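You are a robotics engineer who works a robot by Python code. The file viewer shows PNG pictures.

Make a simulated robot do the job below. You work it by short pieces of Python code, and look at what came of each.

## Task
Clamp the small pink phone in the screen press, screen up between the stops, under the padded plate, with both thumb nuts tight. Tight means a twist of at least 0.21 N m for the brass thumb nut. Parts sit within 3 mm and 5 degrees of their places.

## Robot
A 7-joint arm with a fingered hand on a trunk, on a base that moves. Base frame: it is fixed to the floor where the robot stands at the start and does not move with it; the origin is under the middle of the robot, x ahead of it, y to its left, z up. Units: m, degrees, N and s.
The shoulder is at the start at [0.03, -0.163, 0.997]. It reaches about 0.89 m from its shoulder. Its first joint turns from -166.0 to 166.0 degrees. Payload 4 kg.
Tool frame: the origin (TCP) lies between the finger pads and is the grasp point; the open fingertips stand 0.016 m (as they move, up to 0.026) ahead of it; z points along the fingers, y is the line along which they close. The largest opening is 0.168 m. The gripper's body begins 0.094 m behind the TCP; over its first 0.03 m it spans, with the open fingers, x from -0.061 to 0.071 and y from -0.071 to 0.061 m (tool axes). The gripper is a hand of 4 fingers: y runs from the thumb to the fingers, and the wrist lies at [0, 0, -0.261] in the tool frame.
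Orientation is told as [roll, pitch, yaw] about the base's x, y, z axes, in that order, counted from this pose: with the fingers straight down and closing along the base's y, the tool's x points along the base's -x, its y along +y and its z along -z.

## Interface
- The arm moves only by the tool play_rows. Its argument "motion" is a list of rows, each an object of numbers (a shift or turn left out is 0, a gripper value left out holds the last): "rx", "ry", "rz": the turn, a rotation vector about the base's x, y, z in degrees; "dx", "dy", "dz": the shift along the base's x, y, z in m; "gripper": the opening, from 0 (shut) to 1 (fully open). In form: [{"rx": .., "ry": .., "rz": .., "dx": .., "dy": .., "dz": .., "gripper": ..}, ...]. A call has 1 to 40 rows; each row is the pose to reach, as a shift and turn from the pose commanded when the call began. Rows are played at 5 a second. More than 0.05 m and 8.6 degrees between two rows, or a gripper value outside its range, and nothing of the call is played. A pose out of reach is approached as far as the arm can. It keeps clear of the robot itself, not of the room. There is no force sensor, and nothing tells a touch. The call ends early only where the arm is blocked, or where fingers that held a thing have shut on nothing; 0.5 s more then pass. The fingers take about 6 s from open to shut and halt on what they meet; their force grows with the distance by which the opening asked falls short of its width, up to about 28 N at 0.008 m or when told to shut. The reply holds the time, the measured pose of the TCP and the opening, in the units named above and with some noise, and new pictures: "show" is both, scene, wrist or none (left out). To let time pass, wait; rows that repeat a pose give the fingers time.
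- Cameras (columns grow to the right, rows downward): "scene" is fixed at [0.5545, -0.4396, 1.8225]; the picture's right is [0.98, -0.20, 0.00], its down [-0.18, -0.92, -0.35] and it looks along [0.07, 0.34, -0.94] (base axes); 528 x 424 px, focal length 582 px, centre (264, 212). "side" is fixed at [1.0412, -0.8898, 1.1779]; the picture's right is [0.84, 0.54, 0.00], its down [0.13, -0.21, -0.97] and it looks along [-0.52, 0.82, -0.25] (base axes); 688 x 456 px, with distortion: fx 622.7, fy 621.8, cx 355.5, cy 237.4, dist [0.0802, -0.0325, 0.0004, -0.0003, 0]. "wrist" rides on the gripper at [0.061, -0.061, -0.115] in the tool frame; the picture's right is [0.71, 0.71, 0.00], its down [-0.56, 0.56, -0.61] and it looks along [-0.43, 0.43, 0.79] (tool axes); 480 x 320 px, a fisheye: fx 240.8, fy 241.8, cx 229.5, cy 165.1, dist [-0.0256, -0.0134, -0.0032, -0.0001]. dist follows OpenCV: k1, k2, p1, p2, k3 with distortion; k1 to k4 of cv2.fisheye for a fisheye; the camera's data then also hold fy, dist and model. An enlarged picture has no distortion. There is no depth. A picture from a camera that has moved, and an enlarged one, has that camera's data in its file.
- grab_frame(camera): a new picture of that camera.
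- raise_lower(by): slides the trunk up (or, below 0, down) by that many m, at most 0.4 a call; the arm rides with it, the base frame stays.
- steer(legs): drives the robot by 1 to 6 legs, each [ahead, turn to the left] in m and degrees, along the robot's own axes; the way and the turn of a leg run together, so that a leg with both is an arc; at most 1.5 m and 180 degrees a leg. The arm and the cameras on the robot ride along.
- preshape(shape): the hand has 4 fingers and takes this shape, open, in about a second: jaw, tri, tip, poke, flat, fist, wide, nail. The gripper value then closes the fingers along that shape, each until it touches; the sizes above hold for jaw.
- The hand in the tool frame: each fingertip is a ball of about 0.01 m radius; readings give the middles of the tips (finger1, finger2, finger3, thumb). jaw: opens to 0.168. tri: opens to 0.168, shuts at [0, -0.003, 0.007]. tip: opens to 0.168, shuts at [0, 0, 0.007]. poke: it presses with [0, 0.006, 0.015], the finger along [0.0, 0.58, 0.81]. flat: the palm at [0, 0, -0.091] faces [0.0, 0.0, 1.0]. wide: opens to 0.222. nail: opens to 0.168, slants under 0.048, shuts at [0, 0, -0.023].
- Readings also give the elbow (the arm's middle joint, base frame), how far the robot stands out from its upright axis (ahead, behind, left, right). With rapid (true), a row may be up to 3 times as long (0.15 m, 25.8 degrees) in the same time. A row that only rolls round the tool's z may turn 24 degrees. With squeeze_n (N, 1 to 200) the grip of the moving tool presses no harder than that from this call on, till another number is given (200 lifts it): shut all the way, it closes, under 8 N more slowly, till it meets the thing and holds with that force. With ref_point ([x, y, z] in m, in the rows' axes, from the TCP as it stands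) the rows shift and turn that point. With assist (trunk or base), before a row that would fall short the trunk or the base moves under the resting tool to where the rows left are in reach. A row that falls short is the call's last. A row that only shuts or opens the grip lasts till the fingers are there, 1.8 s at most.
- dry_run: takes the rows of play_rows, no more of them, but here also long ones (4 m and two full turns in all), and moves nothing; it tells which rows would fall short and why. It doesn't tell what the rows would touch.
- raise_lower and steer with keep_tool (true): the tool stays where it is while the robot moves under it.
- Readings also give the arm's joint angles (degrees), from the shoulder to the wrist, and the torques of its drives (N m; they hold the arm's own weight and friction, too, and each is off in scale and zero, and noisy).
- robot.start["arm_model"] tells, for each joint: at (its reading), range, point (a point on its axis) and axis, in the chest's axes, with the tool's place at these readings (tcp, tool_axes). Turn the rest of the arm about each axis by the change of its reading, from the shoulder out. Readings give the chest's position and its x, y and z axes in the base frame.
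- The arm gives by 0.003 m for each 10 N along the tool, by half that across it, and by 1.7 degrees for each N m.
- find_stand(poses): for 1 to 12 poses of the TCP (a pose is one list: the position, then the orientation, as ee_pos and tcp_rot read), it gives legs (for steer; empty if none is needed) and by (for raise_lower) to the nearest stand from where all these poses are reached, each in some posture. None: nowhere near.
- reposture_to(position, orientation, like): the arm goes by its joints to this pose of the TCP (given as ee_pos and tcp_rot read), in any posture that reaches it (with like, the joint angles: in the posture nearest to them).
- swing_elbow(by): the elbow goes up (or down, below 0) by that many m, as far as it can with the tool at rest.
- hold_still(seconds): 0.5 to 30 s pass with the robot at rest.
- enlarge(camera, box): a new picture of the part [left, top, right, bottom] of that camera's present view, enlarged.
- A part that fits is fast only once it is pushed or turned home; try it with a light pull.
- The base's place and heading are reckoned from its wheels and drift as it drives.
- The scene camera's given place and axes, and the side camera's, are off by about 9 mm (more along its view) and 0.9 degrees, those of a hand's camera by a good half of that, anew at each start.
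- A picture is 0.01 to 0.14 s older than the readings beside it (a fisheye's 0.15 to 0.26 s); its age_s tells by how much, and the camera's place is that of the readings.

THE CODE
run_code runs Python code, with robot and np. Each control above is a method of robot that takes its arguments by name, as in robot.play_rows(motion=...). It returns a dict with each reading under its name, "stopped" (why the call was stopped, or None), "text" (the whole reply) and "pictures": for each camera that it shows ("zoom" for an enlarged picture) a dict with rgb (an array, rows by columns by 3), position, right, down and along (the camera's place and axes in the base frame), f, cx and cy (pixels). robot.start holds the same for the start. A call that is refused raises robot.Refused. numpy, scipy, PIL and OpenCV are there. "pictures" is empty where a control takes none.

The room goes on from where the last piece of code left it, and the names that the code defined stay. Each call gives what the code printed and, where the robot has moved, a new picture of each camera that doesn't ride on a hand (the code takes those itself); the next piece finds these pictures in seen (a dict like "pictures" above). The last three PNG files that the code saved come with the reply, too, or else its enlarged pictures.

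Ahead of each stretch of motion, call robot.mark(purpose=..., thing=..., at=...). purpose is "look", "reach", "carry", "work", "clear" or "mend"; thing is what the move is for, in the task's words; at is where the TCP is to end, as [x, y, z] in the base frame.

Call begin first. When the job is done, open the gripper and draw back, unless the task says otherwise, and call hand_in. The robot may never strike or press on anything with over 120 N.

Request:
begin()

```text
The code runs in /workdir/runs/start0.
time_s: 0.0
ee_pos: [0.2225, -0.3158, 1.116]
tcp_rot: [-0.1, 0.1, 0.1]
width: 0.1679
shape: jaw
fingertips: [[0.0937, -0.0002, 0.0068], [0.0006, 0.093, 0.0069], [-0.0929, 0.0001, 0.0072], [0.0002, -0.0934, 0.0074]]
joint angles: [100.3, -48.1, -12.3, 102.3, -50.2, 90.0, -91.9]
joint torques: [0.23, 0.51, -5.65, -5.87, 0.0, 0.06, 0.01]
elbow: [0.021, -0.1461, 1.3422]
trunk travel left (down, up): [-0.561, 0.029]
robot x, y, heading: [0.0021, -0.0017, 0.0]
stands out: [0.327, 0.258, 0.267, 0.422]
chest position: [0.0008, -0.0009, 1.078]
chest axes: [[1.0, 0.0, 0.0], [0.0, 1.0, 0.0001], [0.0, -0.0001, 1.0]]
at 0 s; pictures: scene, side
```

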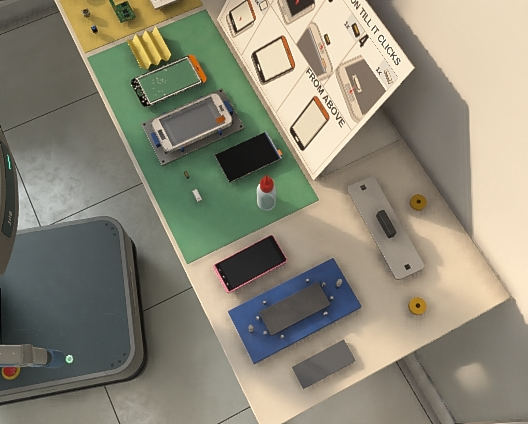

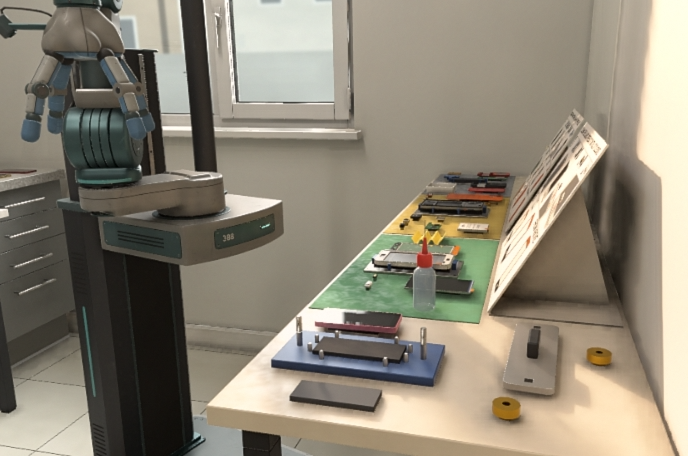

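```python
import numpy as np, json
from PIL import Image
print(robot.start.keys())
for k,v in robot.start.items():
    if k not in('pictures','text'): print(k,v)
for c,p in robot.start['pictures'].items():
    print(c,{k:(v if k!='rgb' else v.shape) for k,v in p.items()})
Z={}
def zoom(cam,box,name):
    r=robot.enlarge(camera=cam,box=box)
    p=r['pictures']['zoom']
    Z[name]=p
    Image.fromarray(p['rgb']).save(name+'.png')
    print(name,{k:(v if k!='rgb' else v.shape) for k,v in p.items()})
    return p
zoom('scene',[200,220,380,400],'s1')
zoom('scene',[320,160,480,330],'s2')
zoom('side',[250,290,470,430],'d1')
```

```text
dict_keys(['stopped', 'text', 'time_s', 'ee_pos', 'tcp_rot', 'width', 'shape', 'fingertips', 'joint angles', 'joint torques', 'elbow', 'trunk travel left (down, up)', 'robot x, y, heading', 'stands out', 'chest position', 'chest axes', 'pictures', 'arm_model'])
stopped None
time_s 0.0
ee_pos [0.2225, -0.3158, 1.116]
tcp_rot [-0.1, 0.1, 0.1]
width 0.1679
shape jaw
fingertips [[0.0937, -0.0002, 0.0068], [0.0006, 0.093, 0.0069], [-0.0929, 0.0001, 0.0072], [0.0002, -0.0934, 0.0074]]
joint angles [100.3, -48.1, -12.3, 102.3, -50.2, 90.0, -91.9]
joint torques [0.23, 0.51, -5.65, -5.87, 0.0, 0.06, 0.01]
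elbow [0.021, -0.1461, 1.3422]
trunk travel left (down, up) [-0.561, 0.029]
robot x, y, heading [0.0021, -0.0017, 0.0]
stands out [0.327, 0.258, 0.267, 0.422]
chest position [0.0008, -0.0009, 1.078]
chest axes [[1.0, 0.0, 0.0], [0.0, 1.0, 0.0001], [0.0, -0.0001, 1.0]]
arm_model {'at': [100.28, -48.1, -12.33, 102.31, -50.24, 90.01, -91.94], 'range': [[-164.0, 164.0], [-135.0, 135.0], [-84.0, 118.0], [2.0, 147.0], [-84.0, 84.0], [-115.0, 115.0], [-172.0, 172.0]], 'point': [[0.06, 0.0001, -0.1597], [0.0304, -0.1633, -0.0797], [0.0304, -0.1633, 0.0001], [0.0176, -0.1468, 0.264], [0.1473, -0.3138, 0.3], [0.2222, -0.3164, 0.3], [0.2222, -0.3164, 0.23]], 'axis': [[0.0, -0.0001, -1.0], [0.0, -0.0001, -1.0], [0.7899, 0.6132, -0.0001], [0.7899, 0.6132, -0.0001], [0.0002, -0.0003, -1.0], [0.0338, 0.9994, -0.0003], [-0.0001, -0.0003, -1.0]], 'slides': [False, False, False, False, False, False, False], 'tcp': [0.2222, -0.3164, 0.0392], 'tool_axes': [[-1.0, -0.0001, 0.0001], [-0.0001, 1.0, -0.0003], [-0.0001, -0.0003, -1.0]]}
scene {'position': array([ 0.5545, -0.4396,  1.8225]), 'right': array([ 0.9807, -0.1956,  0.    ]), 'down': array([-0.1832, -0.9188, -0.3496]), 'along': array([ 0.0684,  0.3429, -0.9369]), 'f': 582.5, 'cx': 264.0, 'cy': 212.0, 'age_s': 0.034, 'rgb': (424, 528, 3)}
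wrist {'position': array([ 0.1606, -0.3774,  1.2304]), 'right': array([-7.072e-01,  7.070e-01,  1.000e-04]), 'down': array([0.5577, 0.5577, 0.6148]), 'along': array([ 0.4347,  0.4348, -0.7887]), 'f': 240.8, 'cx': 229.5, 'cy': 165.1, 'fy': 241.8, 'dist': array([-0.0256, -0.0134, -0.0032, -0.0001]), 'model': 'fisheye', 'age_s': 0.214, 'rgb': (320, 480, 3)}
side {'position': array([ 1.0412, -0.8898,  1.1779]), 'right': array([0.8425, 0.5387, 0.    ]), 'down': array([ 0.1346, -0.2104, -0.9683]), 'along': array([-0.5216,  0.8158, -0.2498]), 'f': 622.7, 'cx': 355.5, 'cy': 237.4, 'fy': 621.8, 'dist': array([ 0.0802, -0.0325,  0.0004, -0.0003,  0.    ]), 'model': 'radial', 'age_s': 0.039, 'rgb': (456, 688, 3)}
s1 {'position': array([ 0.5545, -0.4396,  1.8225]), 'right': array([ 0.9807, -0.1956,  0.    ]), 'down': array([-0.1832, -0.9188, -0.3496]), 'along': array([ 0.0684,  0.3429, -0.9369]), 'f': 1372.0, 'cx': 202.8, 'cy': -18.8, 'age_s': 0.034, 'rgb': (424, 528, 3)}
s2 {'position': array([ 0.5545, -0.4396,  1.8225]), 'right': array([ 0.9807, -0.1956,  0.    ]), 'down': array([-0.1832, -0.9188, -0.3496]), 'along': array([ 0.0684,  0.3429, -0.9369]), 'f': 1452.7, 'cx': -75.2, 'cy': 129.7, 'age_s': 0.034, 'rgb': (424, 528, 3)}
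d1 {'position': array([ 1.0412, -0.8898,  1.1779]), 'right': array([0.8425, 0.5387, 0.    ]), 'down': array([ 0.1346, -0.2104, -0.9683]), 'along': array([-0.5216,  0.8158, -0.2498]), 'f': 1953.8, 'cx': 329.8, 'cy': -156.7, 'age_s': 0.039, 'rgb': (452, 688, 3)}
at 0 s; pictures: s1.png, s2.png, d1.png
```

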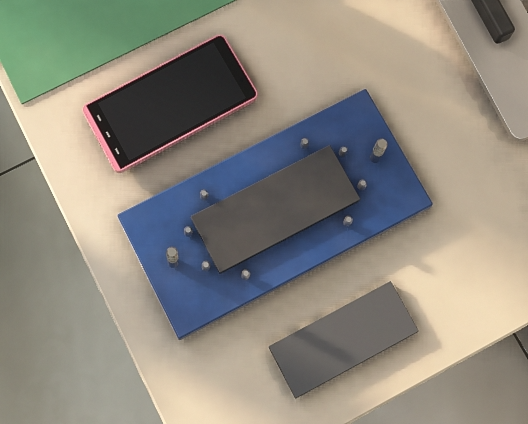

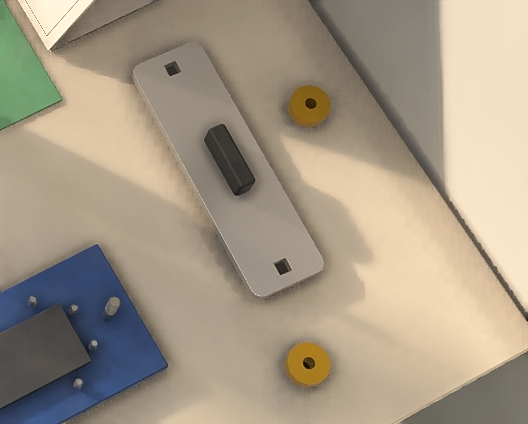

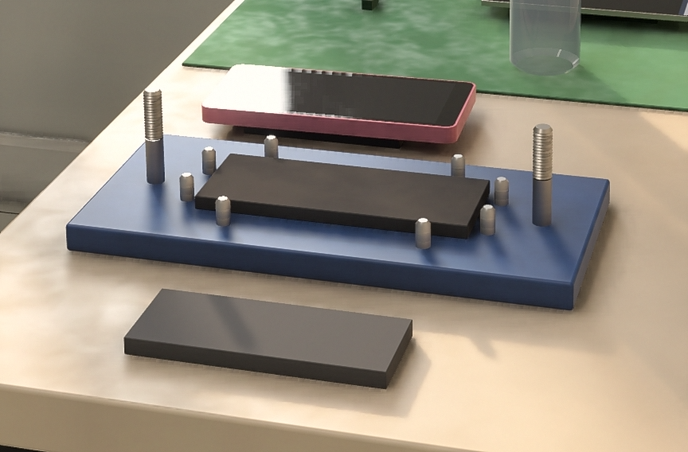

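```python
zoom('side',[470,300,640,430],'d2')
zoom('scene',[210,0,430,180],'s3')
zoom('side',[300,290,415,366],'d3')
```

```text
d2 {'position': array([ 1.0412, -0.8898,  1.1779]), 'right': array([0.8425, 0.5387, 0.    ]), 'down': array([ 0.1346, -0.2104, -0.9683]), 'along': array([-0.5216,  0.8158, -0.2498]), 'f': 2178.1, 'cx': -344.7, 'cy': -215.8, 'age_s': 0.039, 'rgb': (452, 688, 3)}
s3 {'position': array([ 0.5545, -0.4396,  1.8225]), 'right': array([ 0.9807, -0.1956,  0.    ]), 'down': array([-0.1832, -0.9188, -0.3496]), 'along': array([ 0.0684,  0.3429, -0.9369]), 'f': 1372.0, 'cx': 132.1, 'cy': 499.4, 'age_s': 0.034, 'rgb': (424, 528, 3)}
d3 {'position': array([ 1.0412, -0.8898,  1.1779]), 'right': array([0.8425, 0.5387, 0.    ]), 'down': array([ 0.1346, -0.2104, -0.9683]), 'along': array([-0.5216,  0.8158, -0.2498]), 'f': 3720.9, 'cx': 332.0, 'cy': -314.6, 'age_s': 0.039, 'rgb': (452, 688, 3)}
at 0 s; pictures: d2.png, s3.png, d3.png
```

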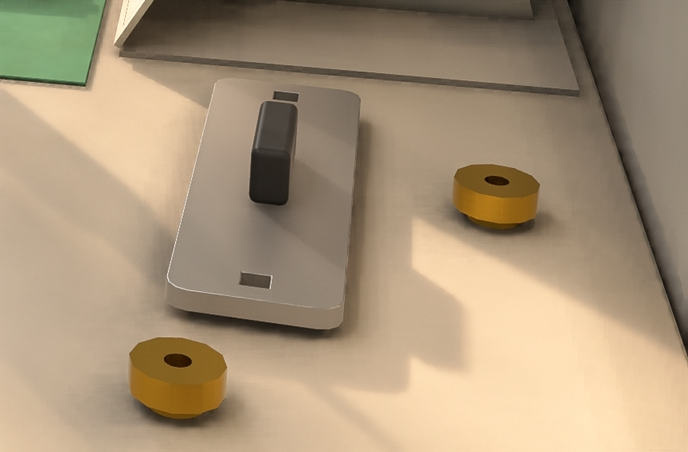

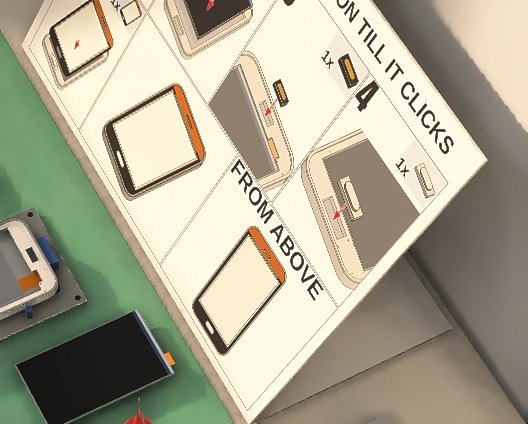

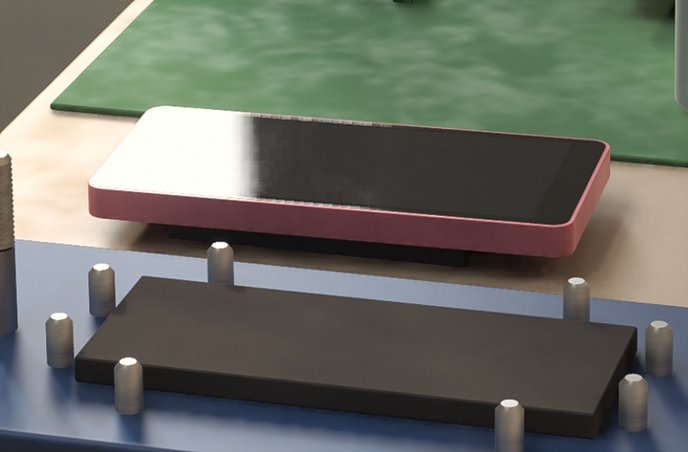

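```python
zoom('scene',[222,270,317,370],'s4')
zoom('scene',[280,245,375,335],'s5')
zoom('scene',[205,222,300,302],'s6')
```

```text
s4 {'position': array([ 0.5545, -0.4396,  1.8225]), 'right': array([ 0.9807, -0.1956,  0.    ]), 'down': array([-0.1832, -0.9188, -0.3496]), 'along': array([ 0.0684,  0.3429, -0.9369]), 'f': 2469.7, 'cx': 240.7, 'cy': -245.9, 'age_s': 0.034, 'rgb': (424, 528, 3)}
s5 {'position': array([ 0.5545, -0.4396,  1.8225]), 'right': array([ 0.9807, -0.1956,  0.    ]), 'down': array([-0.1832, -0.9188, -0.3496]), 'along': array([ 0.0684,  0.3429, -0.9369]), 'f': 2744.1, 'cx': -35.2, 'cy': -155.5, 'age_s': 0.034, 'rgb': (424, 528, 3)}
s6 {'position': array([ 0.5545, -0.4396,  1.8225]), 'right': array([ 0.9807, -0.1956,  0.    ]), 'down': array([-0.1832, -0.9188, -0.3496]), 'along': array([ 0.0684,  0.3429, -0.9369]), 'f': 3087.1, 'cx': 324.9, 'cy': -53.0, 'age_s': 0.034, 'rgb': (424, 528, 3)}
at 0 s; pictures: s4.png, s5.png, s6.png
```

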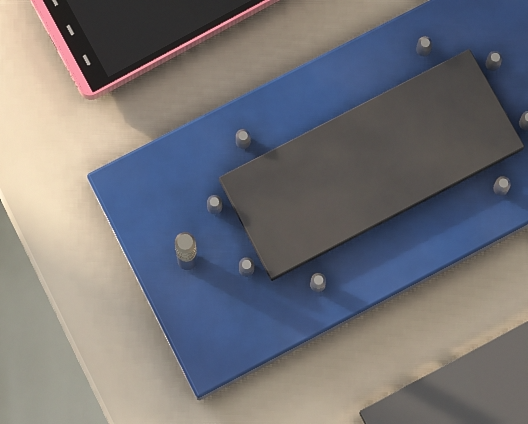

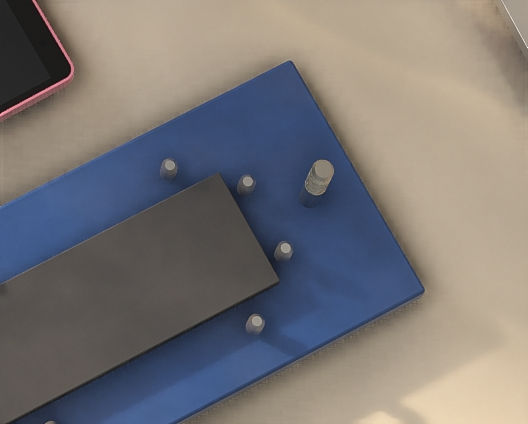

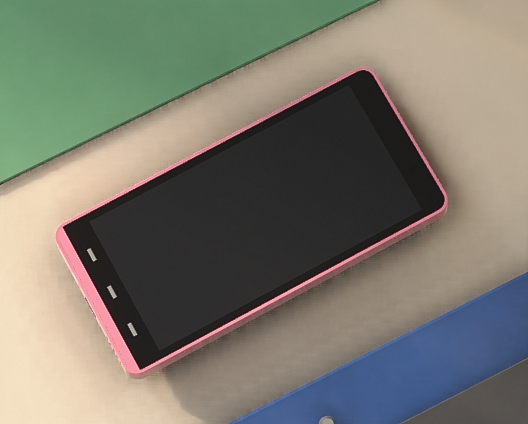

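```python
zoom('side',[262,305,377,381],'d4')
zoom('side',[345,315,460,391],'d5')
Image.fromarray(robot.start['pictures']['wrist']['rgb']).resize((960,640)).save('w0.png')
```

```text
d4 {'position': array([ 1.0412, -0.8898,  1.1779]), 'right': array([0.8425, 0.5387, 0.    ]), 'down': array([ 0.1346, -0.2104, -0.9683]), 'along': array([-0.5216,  0.8158, -0.2498]), 'f': 3720.9, 'cx': 558.2, 'cy': -403.3, 'age_s': 0.039, 'rgb': (452, 688, 3)}
d5 {'position': array([ 1.0412, -0.8898,  1.1779]), 'right': array([0.8425, 0.5387, 0.    ]), 'down': array([ 0.1346, -0.2104, -0.9683]), 'along': array([-0.5216,  0.8158, -0.2498]), 'f': 3725.0, 'cx': 63.6, 'cy': -463.3, 'age_s': 0.039, 'rgb': (452, 688, 3)}
at 0 s; pictures: d4.png, d5.png, w0.png
```

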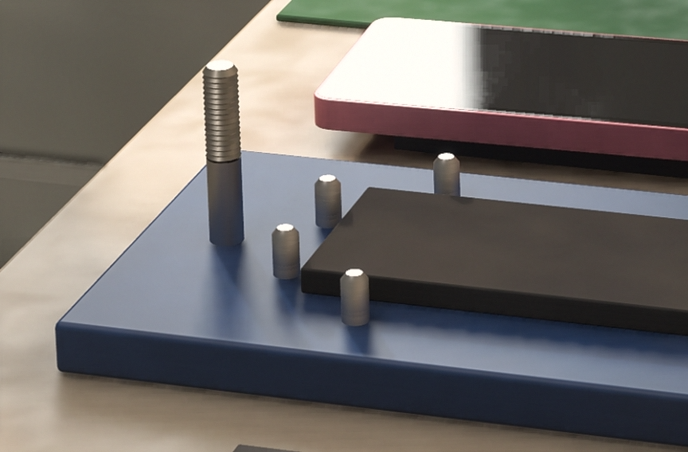

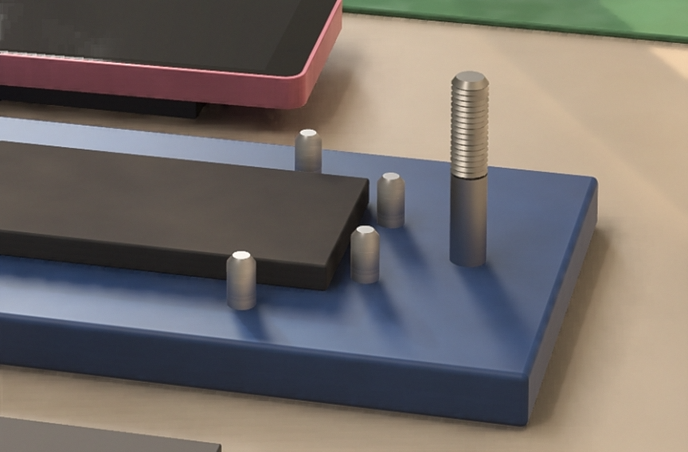

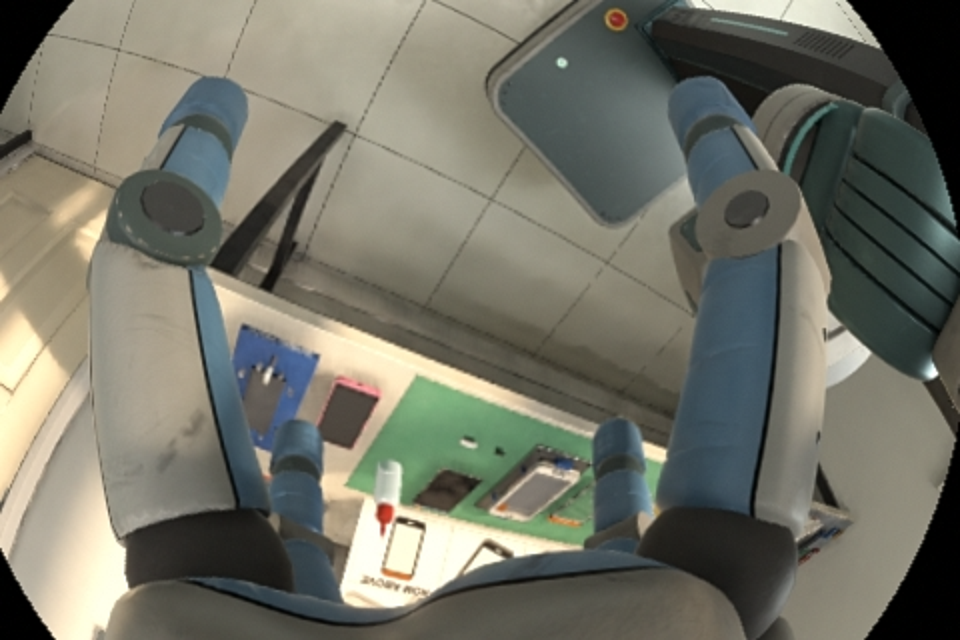

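```python
def ray(p,u,v):
    d=p['along']+p['right']*(u-p['cx'])/p['f']+p['down']*(v-p['cy'])/p.get('fy',p['f'])
    return np.array(p['position']),d/np.linalg.norm(d)
def tri(rays):
    A=np.zeros((3,3));b=np.zeros(3)
    for o,d in rays:
        M=np.eye(3)-np.outer(d,d);A+=M;b+=M@o
    x=np.linalg.solve(A,b)
    return x,[np.linalg.norm((np.eye(3)-np.outer(d,d))@(x-o)) for o,d in rays]
def onz(p,u,v,z):
    o,d=ray(p,u,v);return o+d*(z-o[2])/d[2]
OBS={
'postL':[('s4',184.5,242),('d4',220,65)],
'postR':[('s5',323,169),('d5',469.5,76)],
'A':[('s4',242.5,135),('d4',446,156)],
'B':[('s4',214,201.5),('d4',327.5,178)],
'C':[('s4',246.5,264.5),('d4',285,227)],
'D':[('s4',318.5,280),('d4',354.5,272)],
'E':[('s5',170,165),('d5',308,132)],
'F':[('s5',248,181),('d5',391,176)],
'G':[('s5',285.5,247.5),('d5',365.5,229)],
'H':[('s5',257,321),('d5',241,255)],
'bLN':[('s4',198.5,397),('d4',57,322)],
'bRN':[('s5',424,290),('d5',528,376)],
'bRF':[('s5',291,61),('d5',597,177)],
'padLF':[('s4',220,177),('d4',369,187)],
'padLN':[('s4',272,276),('d4',302,266)],
'padRF':[('s5',219,173),('d5',369,178)],
'padRN':[('s5',279,281),('d5',329,266)],
'nutN':[('s2',309,363),('d2',178,360)],
'nutF':[('s2',310.5,103.5),('d2',496.5,180.5)],
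'holeN':[('s2',282.5,266.5),('d2',255.5,280.5)],
'holeF':[('s2',172,68.5),('d2',285.5,96.5)],
}
P={}
for k,o in OBS.items():
    x,e=tri([ray(Z[n],u,v) for n,u,v in o]);P[k]=x
    print(k,x.round(4),np.round(e,4))
print(np.linalg.norm(P['postL']-P['postR']),np.linalg.norm(P['holeN']-P['holeF']))
```

```text
postL [ 0.5641 -0.2828  0.873 ] [0.0004 0.0004]
postR [ 0.7238 -0.2376  0.8764] [0.0003 0.0003]
A [ 0.5953 -0.2406  0.8434] [0.0005 0.0005]
B [ 0.5791 -0.2643  0.8429] [0.0006 0.0006]
C [ 0.587 -0.291  0.843] [0.0008 0.0008]
D [ 0.6136 -0.3024  0.8434] [0.0009 0.0009]
E [ 0.6753 -0.2184  0.8454] [0.0006 0.0006]
F [ 0.7018 -0.2298  0.8456] [0.0007 0.0007]
G [ 0.7095 -0.2561  0.8455] [0.0008 0.0008]
H [ 0.6934 -0.2799  0.845 ] [0.0008 0.0008]
bLN [ 0.5591 -0.3356  0.8312] [0.0011 0.0011]
bRN [ 0.7573 -0.2788  0.8349] [0.0014 0.0014]
bRF [ 0.7299 -0.1861  0.8355] [0.001 0.001]
padLF [ 0.5834 -0.2543  0.8381] [0.0006 0.0006]
padLN [ 0.5959 -0.2968  0.8383] [0.0006 0.0006]
padRF [ 0.693  -0.2236  0.8406] [0.0009 0.0009]
padRN [ 0.7057 -0.2662  0.8401] [0.0015 0.0015]
nutN [ 0.8508 -0.2969  0.8401] [0.0012 0.0012]
nutF [ 0.9053 -0.1153  0.8425] [0.0011 0.0011]
holeN [ 0.853  -0.2275  0.8372] [0.0012 0.0012]
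holeF [ 0.8146 -0.0673  0.838 ] [0.0008 0.0008]
0.16596642638548004 0.16464259065545087
at 0 s; pictures: none, as the robot has not moved
```

```python
sc=robot.start['pictures']['scene']
for uv in [(55,0),(187,264),(259,424),(283,424),(508,299),(395,128)]:
    print(uv,onz(sc,*uv,0.82).round(3))
zoom('side',[0,0,230,170],'d6')
zoom('side',[60,150,360,350],'d7')
zoom('side',[385,215,500,325],'d8')
poses=[[0.564,-0.283,0.87,0,0,15],[0.724,-0.238,0.87,0,0,15],[0.61,-0.16,0.84,0,0,15],[0.834,-0.147,0.86,0,0,15],[0.851,-0.297,0.84,0,0,15],[0.905,-0.115,0.84,0,0,15],[0.905,-0.115,0.94,0,0,15],[0.851,-0.297,0.94,0,0,15]]
r=robot.find_stand(poses=poses);print(r['text'])
```

```text
(55, 0) [0.286 0.486 0.82 ]
(187, 264) [ 0.474 -0.143  0.82 ]
(259, 424) [ 0.548 -0.43   0.82 ]
(283, 424) [ 0.586 -0.438  0.82 ]
(508, 299) [ 1.012 -0.314  0.82 ]
(395, 128) [0.911 0.048 0.82 ]
d6 {'position': array([ 1.0412, -0.8898,  1.1779]), 'right': array([0.8425, 0.5387, 0.    ]), 'down': array([ 0.1346, -0.2104, -0.9683]), 'along': array([-0.5216,  0.8158, -0.2498]), 'f': 1670.0, 'cx': 961.5, 'cy': 629.4, 'age_s': 0.039, 'rgb': (452, 688, 3)}
d7 {'position': array([ 1.0412, -0.8898,  1.1779]), 'right': array([0.8425, 0.5387, 0.    ]), 'down': array([ 0.1346, -0.2104, -0.9683]), 'along': array([-0.5216,  0.8158, -0.2498]), 'f': 1409.2, 'cx': 667.8, 'cy': 197.7, 'age_s': 0.039, 'rgb': (452, 688, 3)}
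d8 {'position': array([ 1.0412, -0.8898,  1.1779]), 'right': array([0.8425, 0.5387, 0.    ]), 'down': array([ 0.1346, -0.2104, -0.9683]), 'along': array([-0.5216,  0.8158, -0.2498]), 'f': 2561.1, 'cx': -12.7, 'cy': 92.0, 'age_s': 0.039, 'rgb': (452, 688, 3)}
legs: [[0.0, -9.5], [0.4562, 0.0], [0.0, 39.5]]
by: -0.2
at 0 s; pictures: scene, side, d6.png, d7.png, d8.png
```

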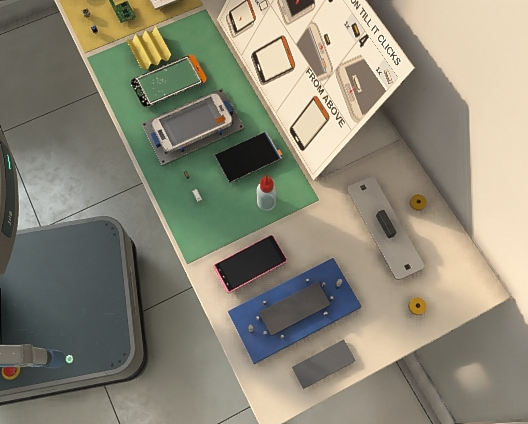

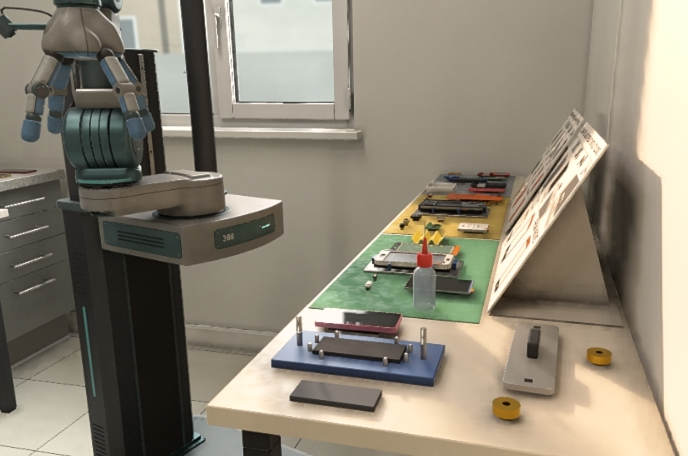

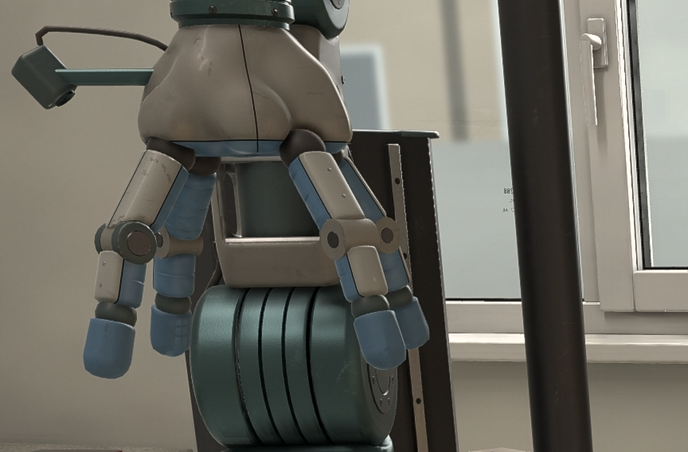

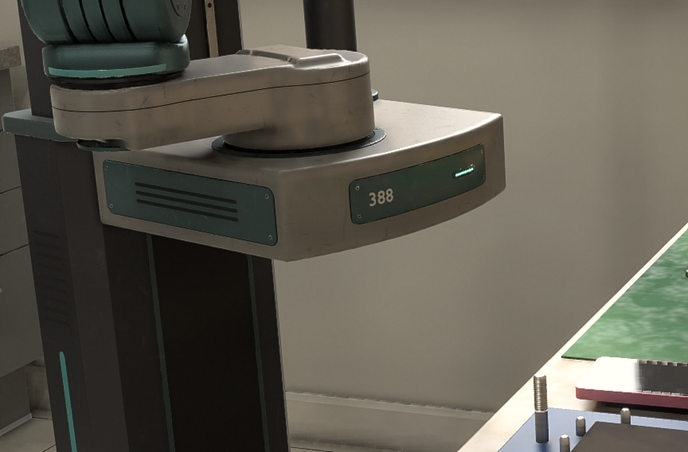

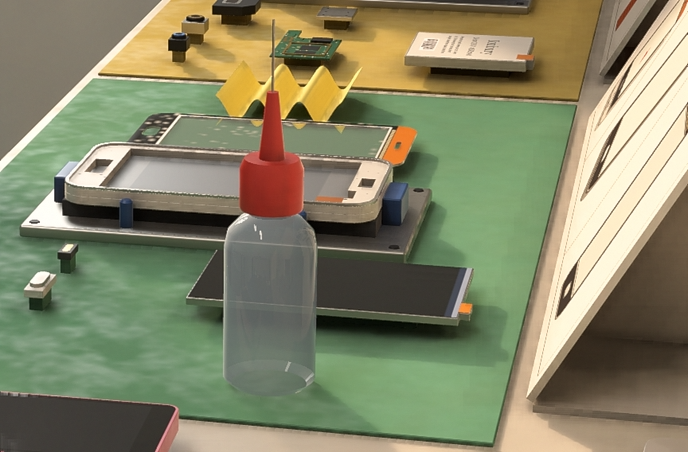

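```python
from scipy.spatial.transform import Rotation as Rot
from scipy.optimize import least_squares
AM=robot.start['arm_model']
q0=np.array(AM['at']);rng=np.array(AM['range'])
def fk(q,full=False):
    R=np.eye(3);t=np.zeros(3);pts=[]
    for i in range(7):
        a=np.array(AM['axis'][i]);p=np.array(AM['point'][i])
        pts.append(R@p+t)
        Ri=Rot.from_rotvec(a/np.linalg.norm(a)*np.radians(q[i]-q0[i])).as_matrix()
        t=R@(p-Ri@p)+t;R=R@Ri
    out=R@np.array(AM['tcp'])+t,R@np.array(AM['tool_axes']).T
    return out+(pts,) if full else out
R0=np.diag([-1.,1,-1])
def Rof(rpy): return Rot.from_euler('xyz',rpy,degrees=True).as_matrix()@R0
def ik(pos,R,base=(0,0,0),cz=1.078,qi=None):
    Rb=Rot.from_euler('z',base[2],degrees=True).as_matrix()
    p=Rb.T@(np.array(pos)-[base[0],base[1],cz]);Rc=Rb.T@R
    qi=q0 if qi is None else np.array(qi)
    def f(q):
        a,b=fk(q);return np.r_[(a-p),0.3*Rot.from_matrix(b@Rc.T).as_rotvec(),1e-5*(q-qi)]
    s=least_squares(f,np.clip(qi,rng[:,0]+.1,rng[:,1]-.1),bounds=(rng[:,0],rng[:,1]))
    return s.x,np.linalg.norm(s.fun[:6])
for x in [0.5,0.6,0.65,0.7,0.72,0.75,0.78]:
    q,e=ik([x,0,0.835],R0,qi=[20,-20,40,70,0,70,0]);print(x,q.round(0),round(e,4))
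# bottle, card
print('bottle needle base',tri([ray(sc,266,177),ray(Z['d8'],273,91)]))
print('bottle base',onz(Z['d8'],270,378,0.822))
print('card foot',onz(sc,314,180,0.82),onz(Z['d8'],528,400,0.82))
import cv2
sd=robot.start['pictures']['side']
def rayd(p,u,v):
    K=np.array([[p['f'],0,p['cx']],[0,p.get('fy',p['f']),p['cy']],[0,0,1]])
    if p.get('model')=='fisheye':
        x=np.array([(u-p['cx'])/p['f'],(v-p['cy'])/p['fy']]);td=np.linalg.norm(x);th=td;k=p['dist']
        for _ in range(20): th=td/(1+k[0]*th**2+k[1]*th**4+k[2]*th**6+k[3]*th**8)
        x=x/max(td,1e-9)*np.sin(th);d=p['right']*x[0]+p['down']*x[1]+p['along']*np.cos(th)
    elif 'dist' in p:
        x=cv2.undistortPoints(np.array([[[u,v]]],float),K,np.array(p['dist']))[0,0];d=p['along']+p['right']*x[0]+p['down']*x[1]
    else: return ray(p,u,v)
    return np.array(p['position']),d/np.linalg.norm(d)
print('card top corner',tri([ray(sc,414,67),rayd(sd,608,145)]))
print('chest led',tri([ray(sc,9,162),ray(Z['d7'],464,173)]))
for uv in [(287,261),(287,175),(505,189),(503,115)]:
    o,d=ray(Z['d7'],*uv)
    print(uv,[(o+d*(y-o[1])/d[1]).round(3) for y in ([-0.12,-0.14,-0.16] if uv[0]<300 else [0.12,0.14,0.16])])
for uv in [(243,433),(280,436)]:
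    o,d=rayd(sd,*uv);print('leg',[(o+d*(y-o[1])/d[1]).round(3) for y in (-0.42,-0.39)])
w=robot.start['pictures']['wrist']
o,d=rayd(w,169,63);print('leg foot',o-d*o[2]/d[2])
```

```text
0.5 [ 39. -58.  22. 122.  -0.  36. -71.] 0.0
0.6 [ 34. -47.  36.  98.  -0.  46. -77.] 0.0
0.65 [ 30. -41.  43.  85.  -0.  52. -79.] 0.0
0.7 [ 25. -33.  52.  68.  -0.  59. -82.] 0.0
0.72 [ 22. -29.  56.  61.  -0.  63. -83.] 0.0
0.75 [ 16. -21.  64.  47.  -0.  70. -85.] 0.0
0.78 [  0.  -0.  80.  15.  -0.  84. -90.] 0.0006
bottle needle base (array([ 0.63434539, -0.05683282,  0.94065114]), [np.float64(0.00017279629905711367), np.float64(0.00017279629905715788)])
bottle base [ 0.62997443 -0.04286531  0.822     ]
card foot [ 0.73217468 -0.02821406  0.82      ] [ 0.72112219 -0.00618409  0.82      ]
card top corner (array([0.86973034, 0.01032767, 1.08749934]), [np.float64(0.0016751679016723715), np.float64(0.0016751679016725224)])
chest led (array([0.19043026, 0.09103895, 0.87073923]), [np.float64(0.0025688421271418253), np.float64(0.002568842127141823)])
(287, 261) [array([ 0.175, -0.12 ,  0.836]), array([ 0.198, -0.14 ,  0.845]), array([ 0.22 , -0.16 ,  0.854])]
(287, 175) [array([ 0.182, -0.12 ,  0.91 ]), array([ 0.205, -0.14 ,  0.917]), array([ 0.227, -0.16 ,  0.924])]
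(505, 189) [array([0.212, 0.12 , 0.852]), array([0.196, 0.14 , 0.845]), array([0.179, 0.16 , 0.839])]
(503, 115) [array([0.212, 0.12 , 0.923]), array([0.196, 0.14 , 0.918]), array([0.18 , 0.16 , 0.913])]
leg [array([ 0.588, -0.42 ,  0.782]), array([ 0.559, -0.39 ,  0.757])]
leg [array([ 0.643, -0.42 ,  0.796]), array([ 0.618, -0.39 ,  0.772])]
leg foot [ 0.58592332 -0.39910208  0.        ]
at 0 s; pictures: none, as the robot has not moved
```

```python
zoom('scene',[370,280,528,424],'s7')
zoom('side',[540,250,688,456],'d9')
zoom('side',[480,60,688,260],'d10')
```

```text
s7 {'position': array([ 0.5545, -0.4396,  1.8225]), 'right': array([ 0.9807, -0.1956,  0.    ]), 'down': array([-0.1832, -0.9188, -0.3496]), 'along': array([ 0.0684,  0.3429, -0.9369]), 'f': 1715.0, 'cx': -249.3, 'cy': -200.2, 'age_s': 0.034, 'rgb': (424, 528, 3)}
d9 {'position': array([ 1.0412, -0.8898,  1.1779]), 'right': array([0.8425, 0.5387, 0.    ]), 'down': array([ 0.1346, -0.2104, -0.9683]), 'along': array([-0.5216,  0.8158, -0.2498]), 'f': 1385.1, 'cx': -109.6, 'cy': -27.4, 'age_s': 0.039, 'rgb': (452, 688, 3)}
d10 {'position': array([ 1.0412, -0.8898,  1.1779]), 'right': array([0.8425, 0.5387, 0.    ]), 'down': array([ 0.1346, -0.2104, -0.9683]), 'along': array([-0.5216,  0.8158, -0.2498]), 'f': 1417.5, 'cx': -128.3, 'cy': 400.8, 'age_s': 0.039, 'rgb': (452, 688, 3)}
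at 0 s; pictures: s7.png, d9.png, d10.png
```

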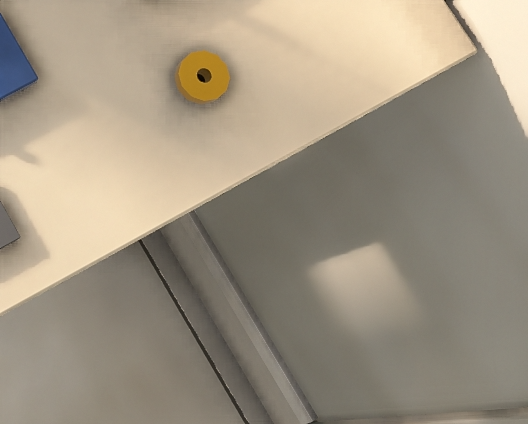

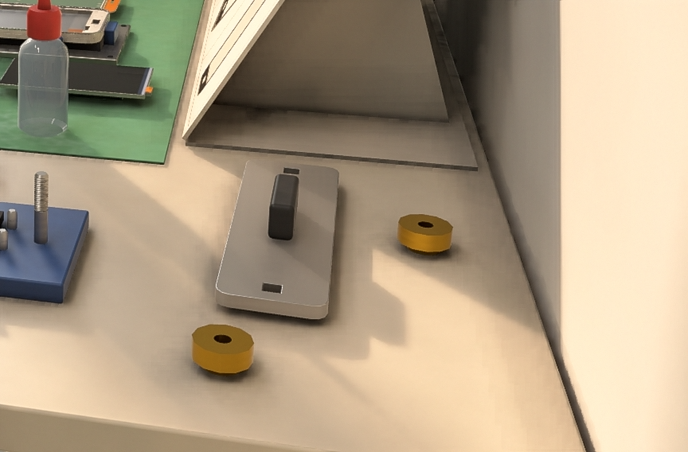

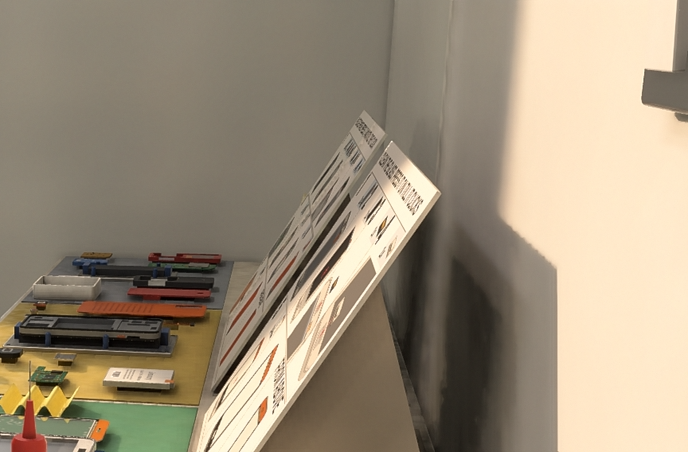

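```python
th=np.radians(15.8);U=np.array([np.cos(th),np.sin(th),0]);V=np.array([-np.sin(th),np.cos(th),0]);W=np.array([0,0,1.])
def uv(p): return np.array([p@U,p@V,p[2]]).round(4)
print('skirt bottom',uv(onz(Z['s7'],161,229,0)),uv(onz(Z['s7'],278,423,0)))
for z in (0.06,0.08,0.1): print('skirt top',uv(onz(Z['s7'],193,213,z)),uv(onz(Z['s7'],316,421,z)))
print('shadow corner',[ (uv(x),e) for x,e in [tri([ray(Z['d10'],557,266),ray(Z['s2'],442,10)])]])
print('shadow edge bottom',[ (uv(x),e) for x,e in [tri([ray(Z['d9'],562,368),ray(Z['s2'],446,196)])]])
print('rear edge',uv(onz(Z['s7'],475,52,0.827)),uv(onz(Z['s2'],310,0,0.827)),uv(onz(Z['d9'],584,450,0.827)),uv(onz(Z['d9'],483,165,0.827)))
for k in P: print(k,uv(P[k]))
o,d=ray(Z['d10'],643,105)
for u in (0.86,0.88,0.9): print('sill',uv(o+d*(u-o@U)/(d@U)))
zoom('scene',[380,0,528,200],'s8')
```

```text
skirt bottom [ 0.8862 -0.5853  0.    ] [ 0.89   -0.7997  0.    ]
skirt top [ 0.9076 -0.5862  0.06  ] [ 0.908  -0.8075  0.06  ]
skirt top [ 0.902 -0.586  0.08 ] [ 0.9024 -0.8048  0.08  ]
skirt top [ 0.8964 -0.5859  0.1   ] [ 0.8968 -0.8022  0.1   ]
shadow corner [(array([ 0.8642, -0.3903,  1.0607]), [np.float64(0.018689398532317613), np.float64(0.018689398532317627)])]
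shadow edge bottom [(array([ 0.8987, -0.4581,  0.8184]), [np.float64(0.000893635969676313), np.float64(0.0008936359696763859)])]
rear edge [ 0.8898 -0.5776  0.827 ] [ 0.8902 -0.2826  0.827 ] [ 0.8946 -0.5448  0.827 ] [ 0.8873 -0.2107  0.827 ]
postL [ 0.4658 -0.4257  0.873 ]
postR [ 0.6318 -0.4257  0.8764]
A [ 0.5073 -0.3936  0.8434]
B [ 0.4852 -0.412   0.8429]
C [ 0.4855 -0.4398  0.843 ]
D [ 0.508  -0.4581  0.8434]
E [ 0.5903 -0.394   0.8454]
F [ 0.6127 -0.4122  0.8456]
G [ 0.613  -0.4396  0.8455]
H [ 0.591  -0.4581  0.845 ]
bLN [ 0.4467 -0.4751  0.8312]
bRN [ 0.6527 -0.4744  0.8349]
bRF [ 0.6516 -0.3778  0.8355]
padLF [ 0.4921 -0.4036  0.8381]
padLN [ 0.4926 -0.4479  0.8383]
padRF [ 0.6059 -0.4038  0.8406]
padRN [ 0.6066 -0.4483  0.8401]
nutN [ 0.7378 -0.5174  0.8401]
nutF [ 0.8397 -0.3574  0.8425]
holeN [ 0.7588 -0.4511  0.8372]
holeF [ 0.7655 -0.2866  0.838 ]
sill [ 0.86   -0.636   1.1567]
sill [ 0.88   -0.5356  1.1525]
sill [ 0.9    -0.4353  1.1483]
s8 {'position': array([ 0.5545, -0.4396,  1.8225]), 'right': array([ 0.9807, -0.1956,  0.    ]), 'down': array([-0.1832, -0.9188, -0.3496]), 'along': array([ 0.0684,  0.3429, -0.9369]), 'f': 1234.8, 'cx': -31.7, 'cy': 449.4, 'age_s': 0.034, 'rgb': (424, 528, 3)}
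at 0 s; pictures: s8.png
```

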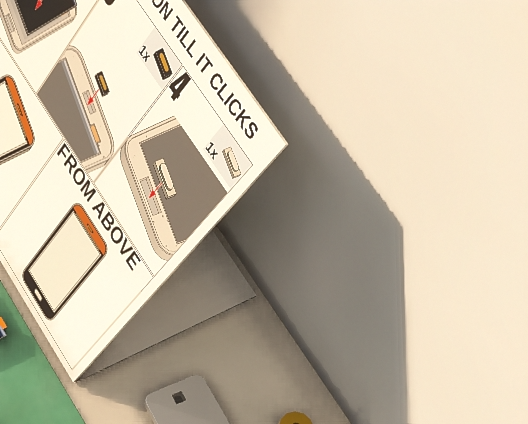

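```python
x,e=tri([ray(Z['d10'],557,266),ray(Z['s8'],403,227)]);print('wall',uv(x),e)
LOG=[]
def show(r):
    global S
    S=r;LOG.append({k:v for k,v in r.items() if k not in('pictures','text')})
    print('t',r['time_s'],'stopped',r['stopped'],'pos',r['ee_pos'],'uv',uv(np.array(r['ee_pos'])),'rot',r['tcp_rot'],'w',r['width'])
    print(' q',r['joint angles'],'tau',r['joint torques'],'chest',r['chest position'])
    print(' tips',r['fingertips'])
robot.mark(purpose='reach',thing='small pink phone',at=[0.497,-0.338,1.116])
r=robot.steer(legs=[[0.06,-40],[0.08,0],[0.09,55]])
show(r);print(r['text'])
```

```text
wall [ 0.894  -0.3104  1.058 ] [np.float64(0.0003755107070522984), np.float64(0.00037551070705258566)]
t 5.4 stopped None pos [0.4968, -0.3411, 1.1158] uv [ 0.3852 -0.4635  1.1158] rot [0.0, 0.0, 14.9] w 0.1679
 q [99.9, -47.5, -12.7, 102.6, -50.1, 90.0, -92.4] tau [0.27, 0.46, -5.56, -5.58, -0.09, -0.08, -0.01] chest [0.2027, -0.0915, 1.0771]
 tips [[0.0937, -0.0002, 0.0068], [0.0006, 0.093, 0.0069], [-0.0929, 0.0001, 0.0072], [0.0002, -0.0934, 0.0074]]
time_s: 5.4
ee_pos: [0.4968, -0.3411, 1.1158]
tcp_rot: [0.0, 0.0, 14.9]
width: 0.1679
shape: jaw
fingertips: [[0.0937, -0.0002, 0.0068], [0.0006, 0.093, 0.0069], [-0.0929, 0.0001, 0.0072], [0.0002, -0.0934, 0.0074]]
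joint angles: [99.9, -47.5, -12.7, 102.6, -50.1, 90.0, -92.4]
joint torques: [0.27, 0.46, -5.56, -5.58, -0.09, -0.08, -0.01]
elbow: [0.2569, -0.2293, 1.3403]
trunk travel left (down, up): [-0.561, 0.029]
robot x, y, heading: [0.2028, -0.0927, 15.0]
stands out: [0.326, 0.262, 0.267, 0.422]
chest position: [0.2027, -0.0915, 1.0771]
chest axes: [[0.9663, 0.2575, 0.0004], [-0.2575, 0.9663, 0.0], [-0.0004, -0.0001, 1.0]]
at 5 s; pictures: scene, side
```

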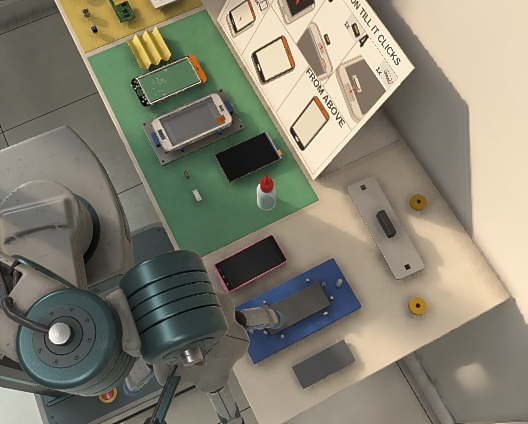

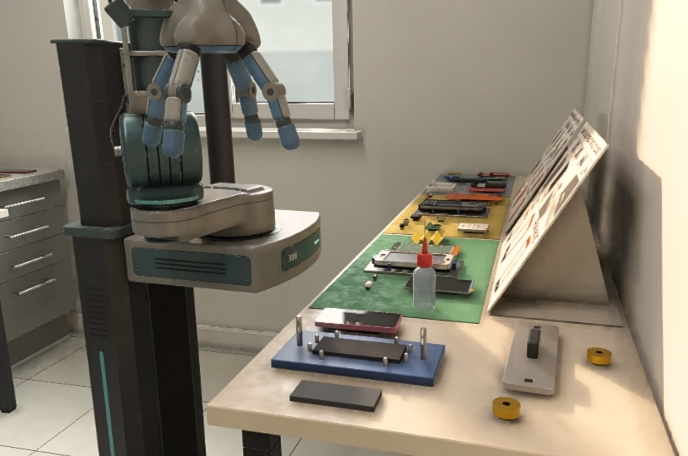

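```python
def proj(p,X):
    d=np.array(X)-p['position'];c=np.array([d@p['right'],d@p['down'],d@p['along']])
    if p.get('model')=='fisheye':
        r=np.hypot(c[0],c[1]);t=np.arctan2(r,c[2]);k=p['dist'];td=t*(1+k[0]*t**2+k[1]*t**4+k[2]*t**6+k[3]*t**8)
        x=c[:2]/max(r,1e-12)*td
    else:
        x=c[:2]/c[2]
        if 'dist' in p:
            k=p['dist'];r2=x@x;x=x*(1+k[0]*r2+k[1]*r2*r2)
    return np.array([p['cx']+p['f']*x[0],p['cy']+p.get('fy',p['f'])*x[1]])
RD={}
def zoom(cam,box,name,quiet=False):
    r=robot.enlarge(camera=cam,box=[int(round(b)) for b in box])
    p=r['pictures']['zoom'];Z[name]=p;p['cam']=cam;RD[name]={k:v for k,v in r.items() if k not in('pictures',)}
    Image.fromarray(p['rgb']).save(name+'.png')
    if not quiet: print(name,{k:(v if k!='rgb' else v.shape) for k,v in p.items()})
    return p
def wr(name,scale=2):
    r=robot.grab_frame(camera='wrist');p=r['pictures']['wrist'];Z[name]=p;p['cam']='wrist'
    if scale: Image.fromarray(p['rgb']).resize((480*scale,320*scale),Image.LANCZOS).save(name+'.png')
    return p,r
p,r=wr('w1');print(r['text']);print(r.keys())
for k in ('postL','postR','A','H'): print(k,proj(p,P[k]))
c=proj(p,(P['postL']+P['postR'])/2+V*0.04)
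zoom('wrist',[c[0]-90,c[1]-60,c[0]+90,c[1]+60],'w1a')
zoom('side',[120,60,320,170],'d11')
```

```text
taken
dict_keys(['stopped', 'text', 'taken', 'pictures'])
postL [211.49161936 112.84513655]
postR [155.65102635 170.69463483]
A [210.43790018 131.42423447]
H [157.35786373 139.59733223]
w1a {'position': array([ 0.4536, -0.415 ,  1.2303]), 'right': array([-8.659e-01,  5.002e-01, -4.000e-04]), 'down': array([0.3948, 0.684 , 0.6134]), 'along': array([ 0.3071,  0.531 , -0.7898]), 'f': 576.6, 'cx': 332.4, 'cy': 262.9, 'age_s': 0.222, 'rgb': (480, 480, 3), 'cam': 'wrist'}
d11 {'position': array([ 1.0412, -0.8898,  1.1779]), 'right': array([0.8425, 0.5387, 0.    ]), 'down': array([ 0.1346, -0.2104, -0.9683]), 'along': array([-0.5216,  0.8158, -0.2498]), 'f': 2168.9, 'cx': 810.8, 'cy': 649.7, 'age_s': 0.047, 'rgb': (452, 688, 3), 'cam': 'side'}
at 5 s; pictures: w1.png, w1a.png, d11.png
```

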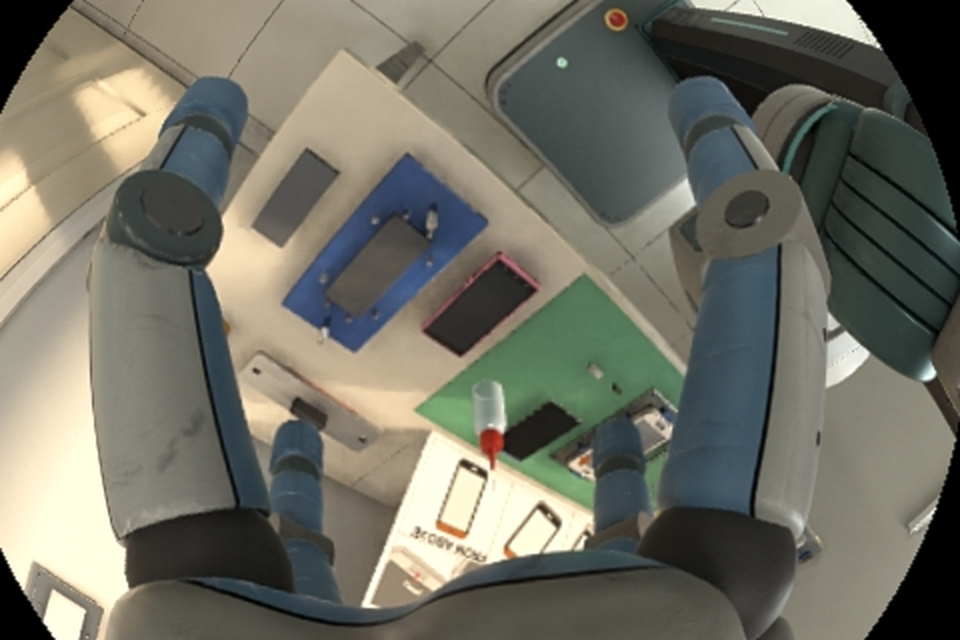

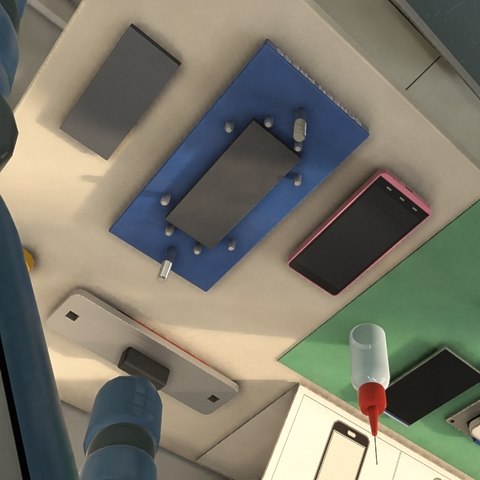

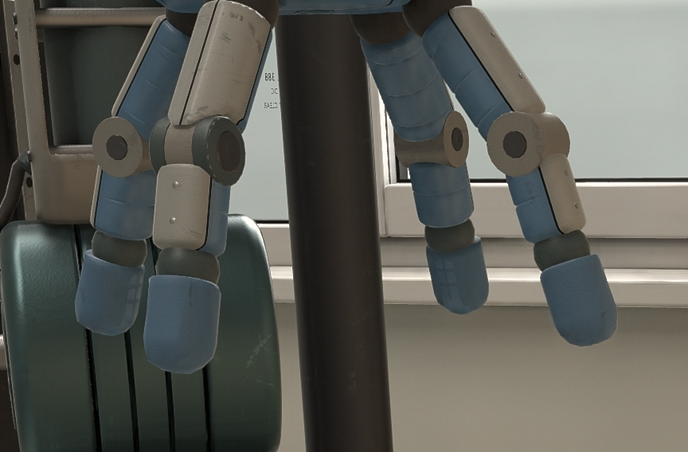

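```python
zoom('wrist',[150,90,235,175],'w1b')
zoom('wrist',[200,112,280,192],'w1c')
zoom('wrist',[113,160,197,244],'w1d')
```

```text
w1b {'position': array([ 0.4536, -0.415 ,  1.2303]), 'right': array([-8.659e-01,  5.002e-01, -4.000e-04]), 'down': array([0.3948, 0.684 , 0.6134]), 'along': array([ 0.3071,  0.531 , -0.7898]), 'f': 1260.1, 'cx': 449.9, 'cy': 424.7, 'age_s': 0.222, 'rgb': (480, 480, 3), 'cam': 'wrist'}
w1c {'position': array([ 0.4536, -0.415 ,  1.2303]), 'right': array([-8.659e-01,  5.002e-01, -4.000e-04]), 'down': array([0.3948, 0.684 , 0.6134]), 'along': array([ 0.3071,  0.531 , -0.7898]), 'f': 1403.6, 'cx': 175.6, 'cy': 319.8, 'age_s': 0.222, 'rgb': (480, 480, 3), 'cam': 'wrist'}
w1d {'position': array([ 0.4536, -0.415 ,  1.2303]), 'right': array([-8.659e-01,  5.002e-01, -4.000e-04]), 'down': array([0.3948, 0.684 , 0.6134]), 'along': array([ 0.3071,  0.531 , -0.7898]), 'f': 1146.3, 'cx': 635.7, 'cy': 38.7, 'age_s': 0.222, 'rgb': (480, 480, 3), 'cam': 'wrist'}
at 5 s; pictures: w1b.png, w1c.png, w1d.png
```

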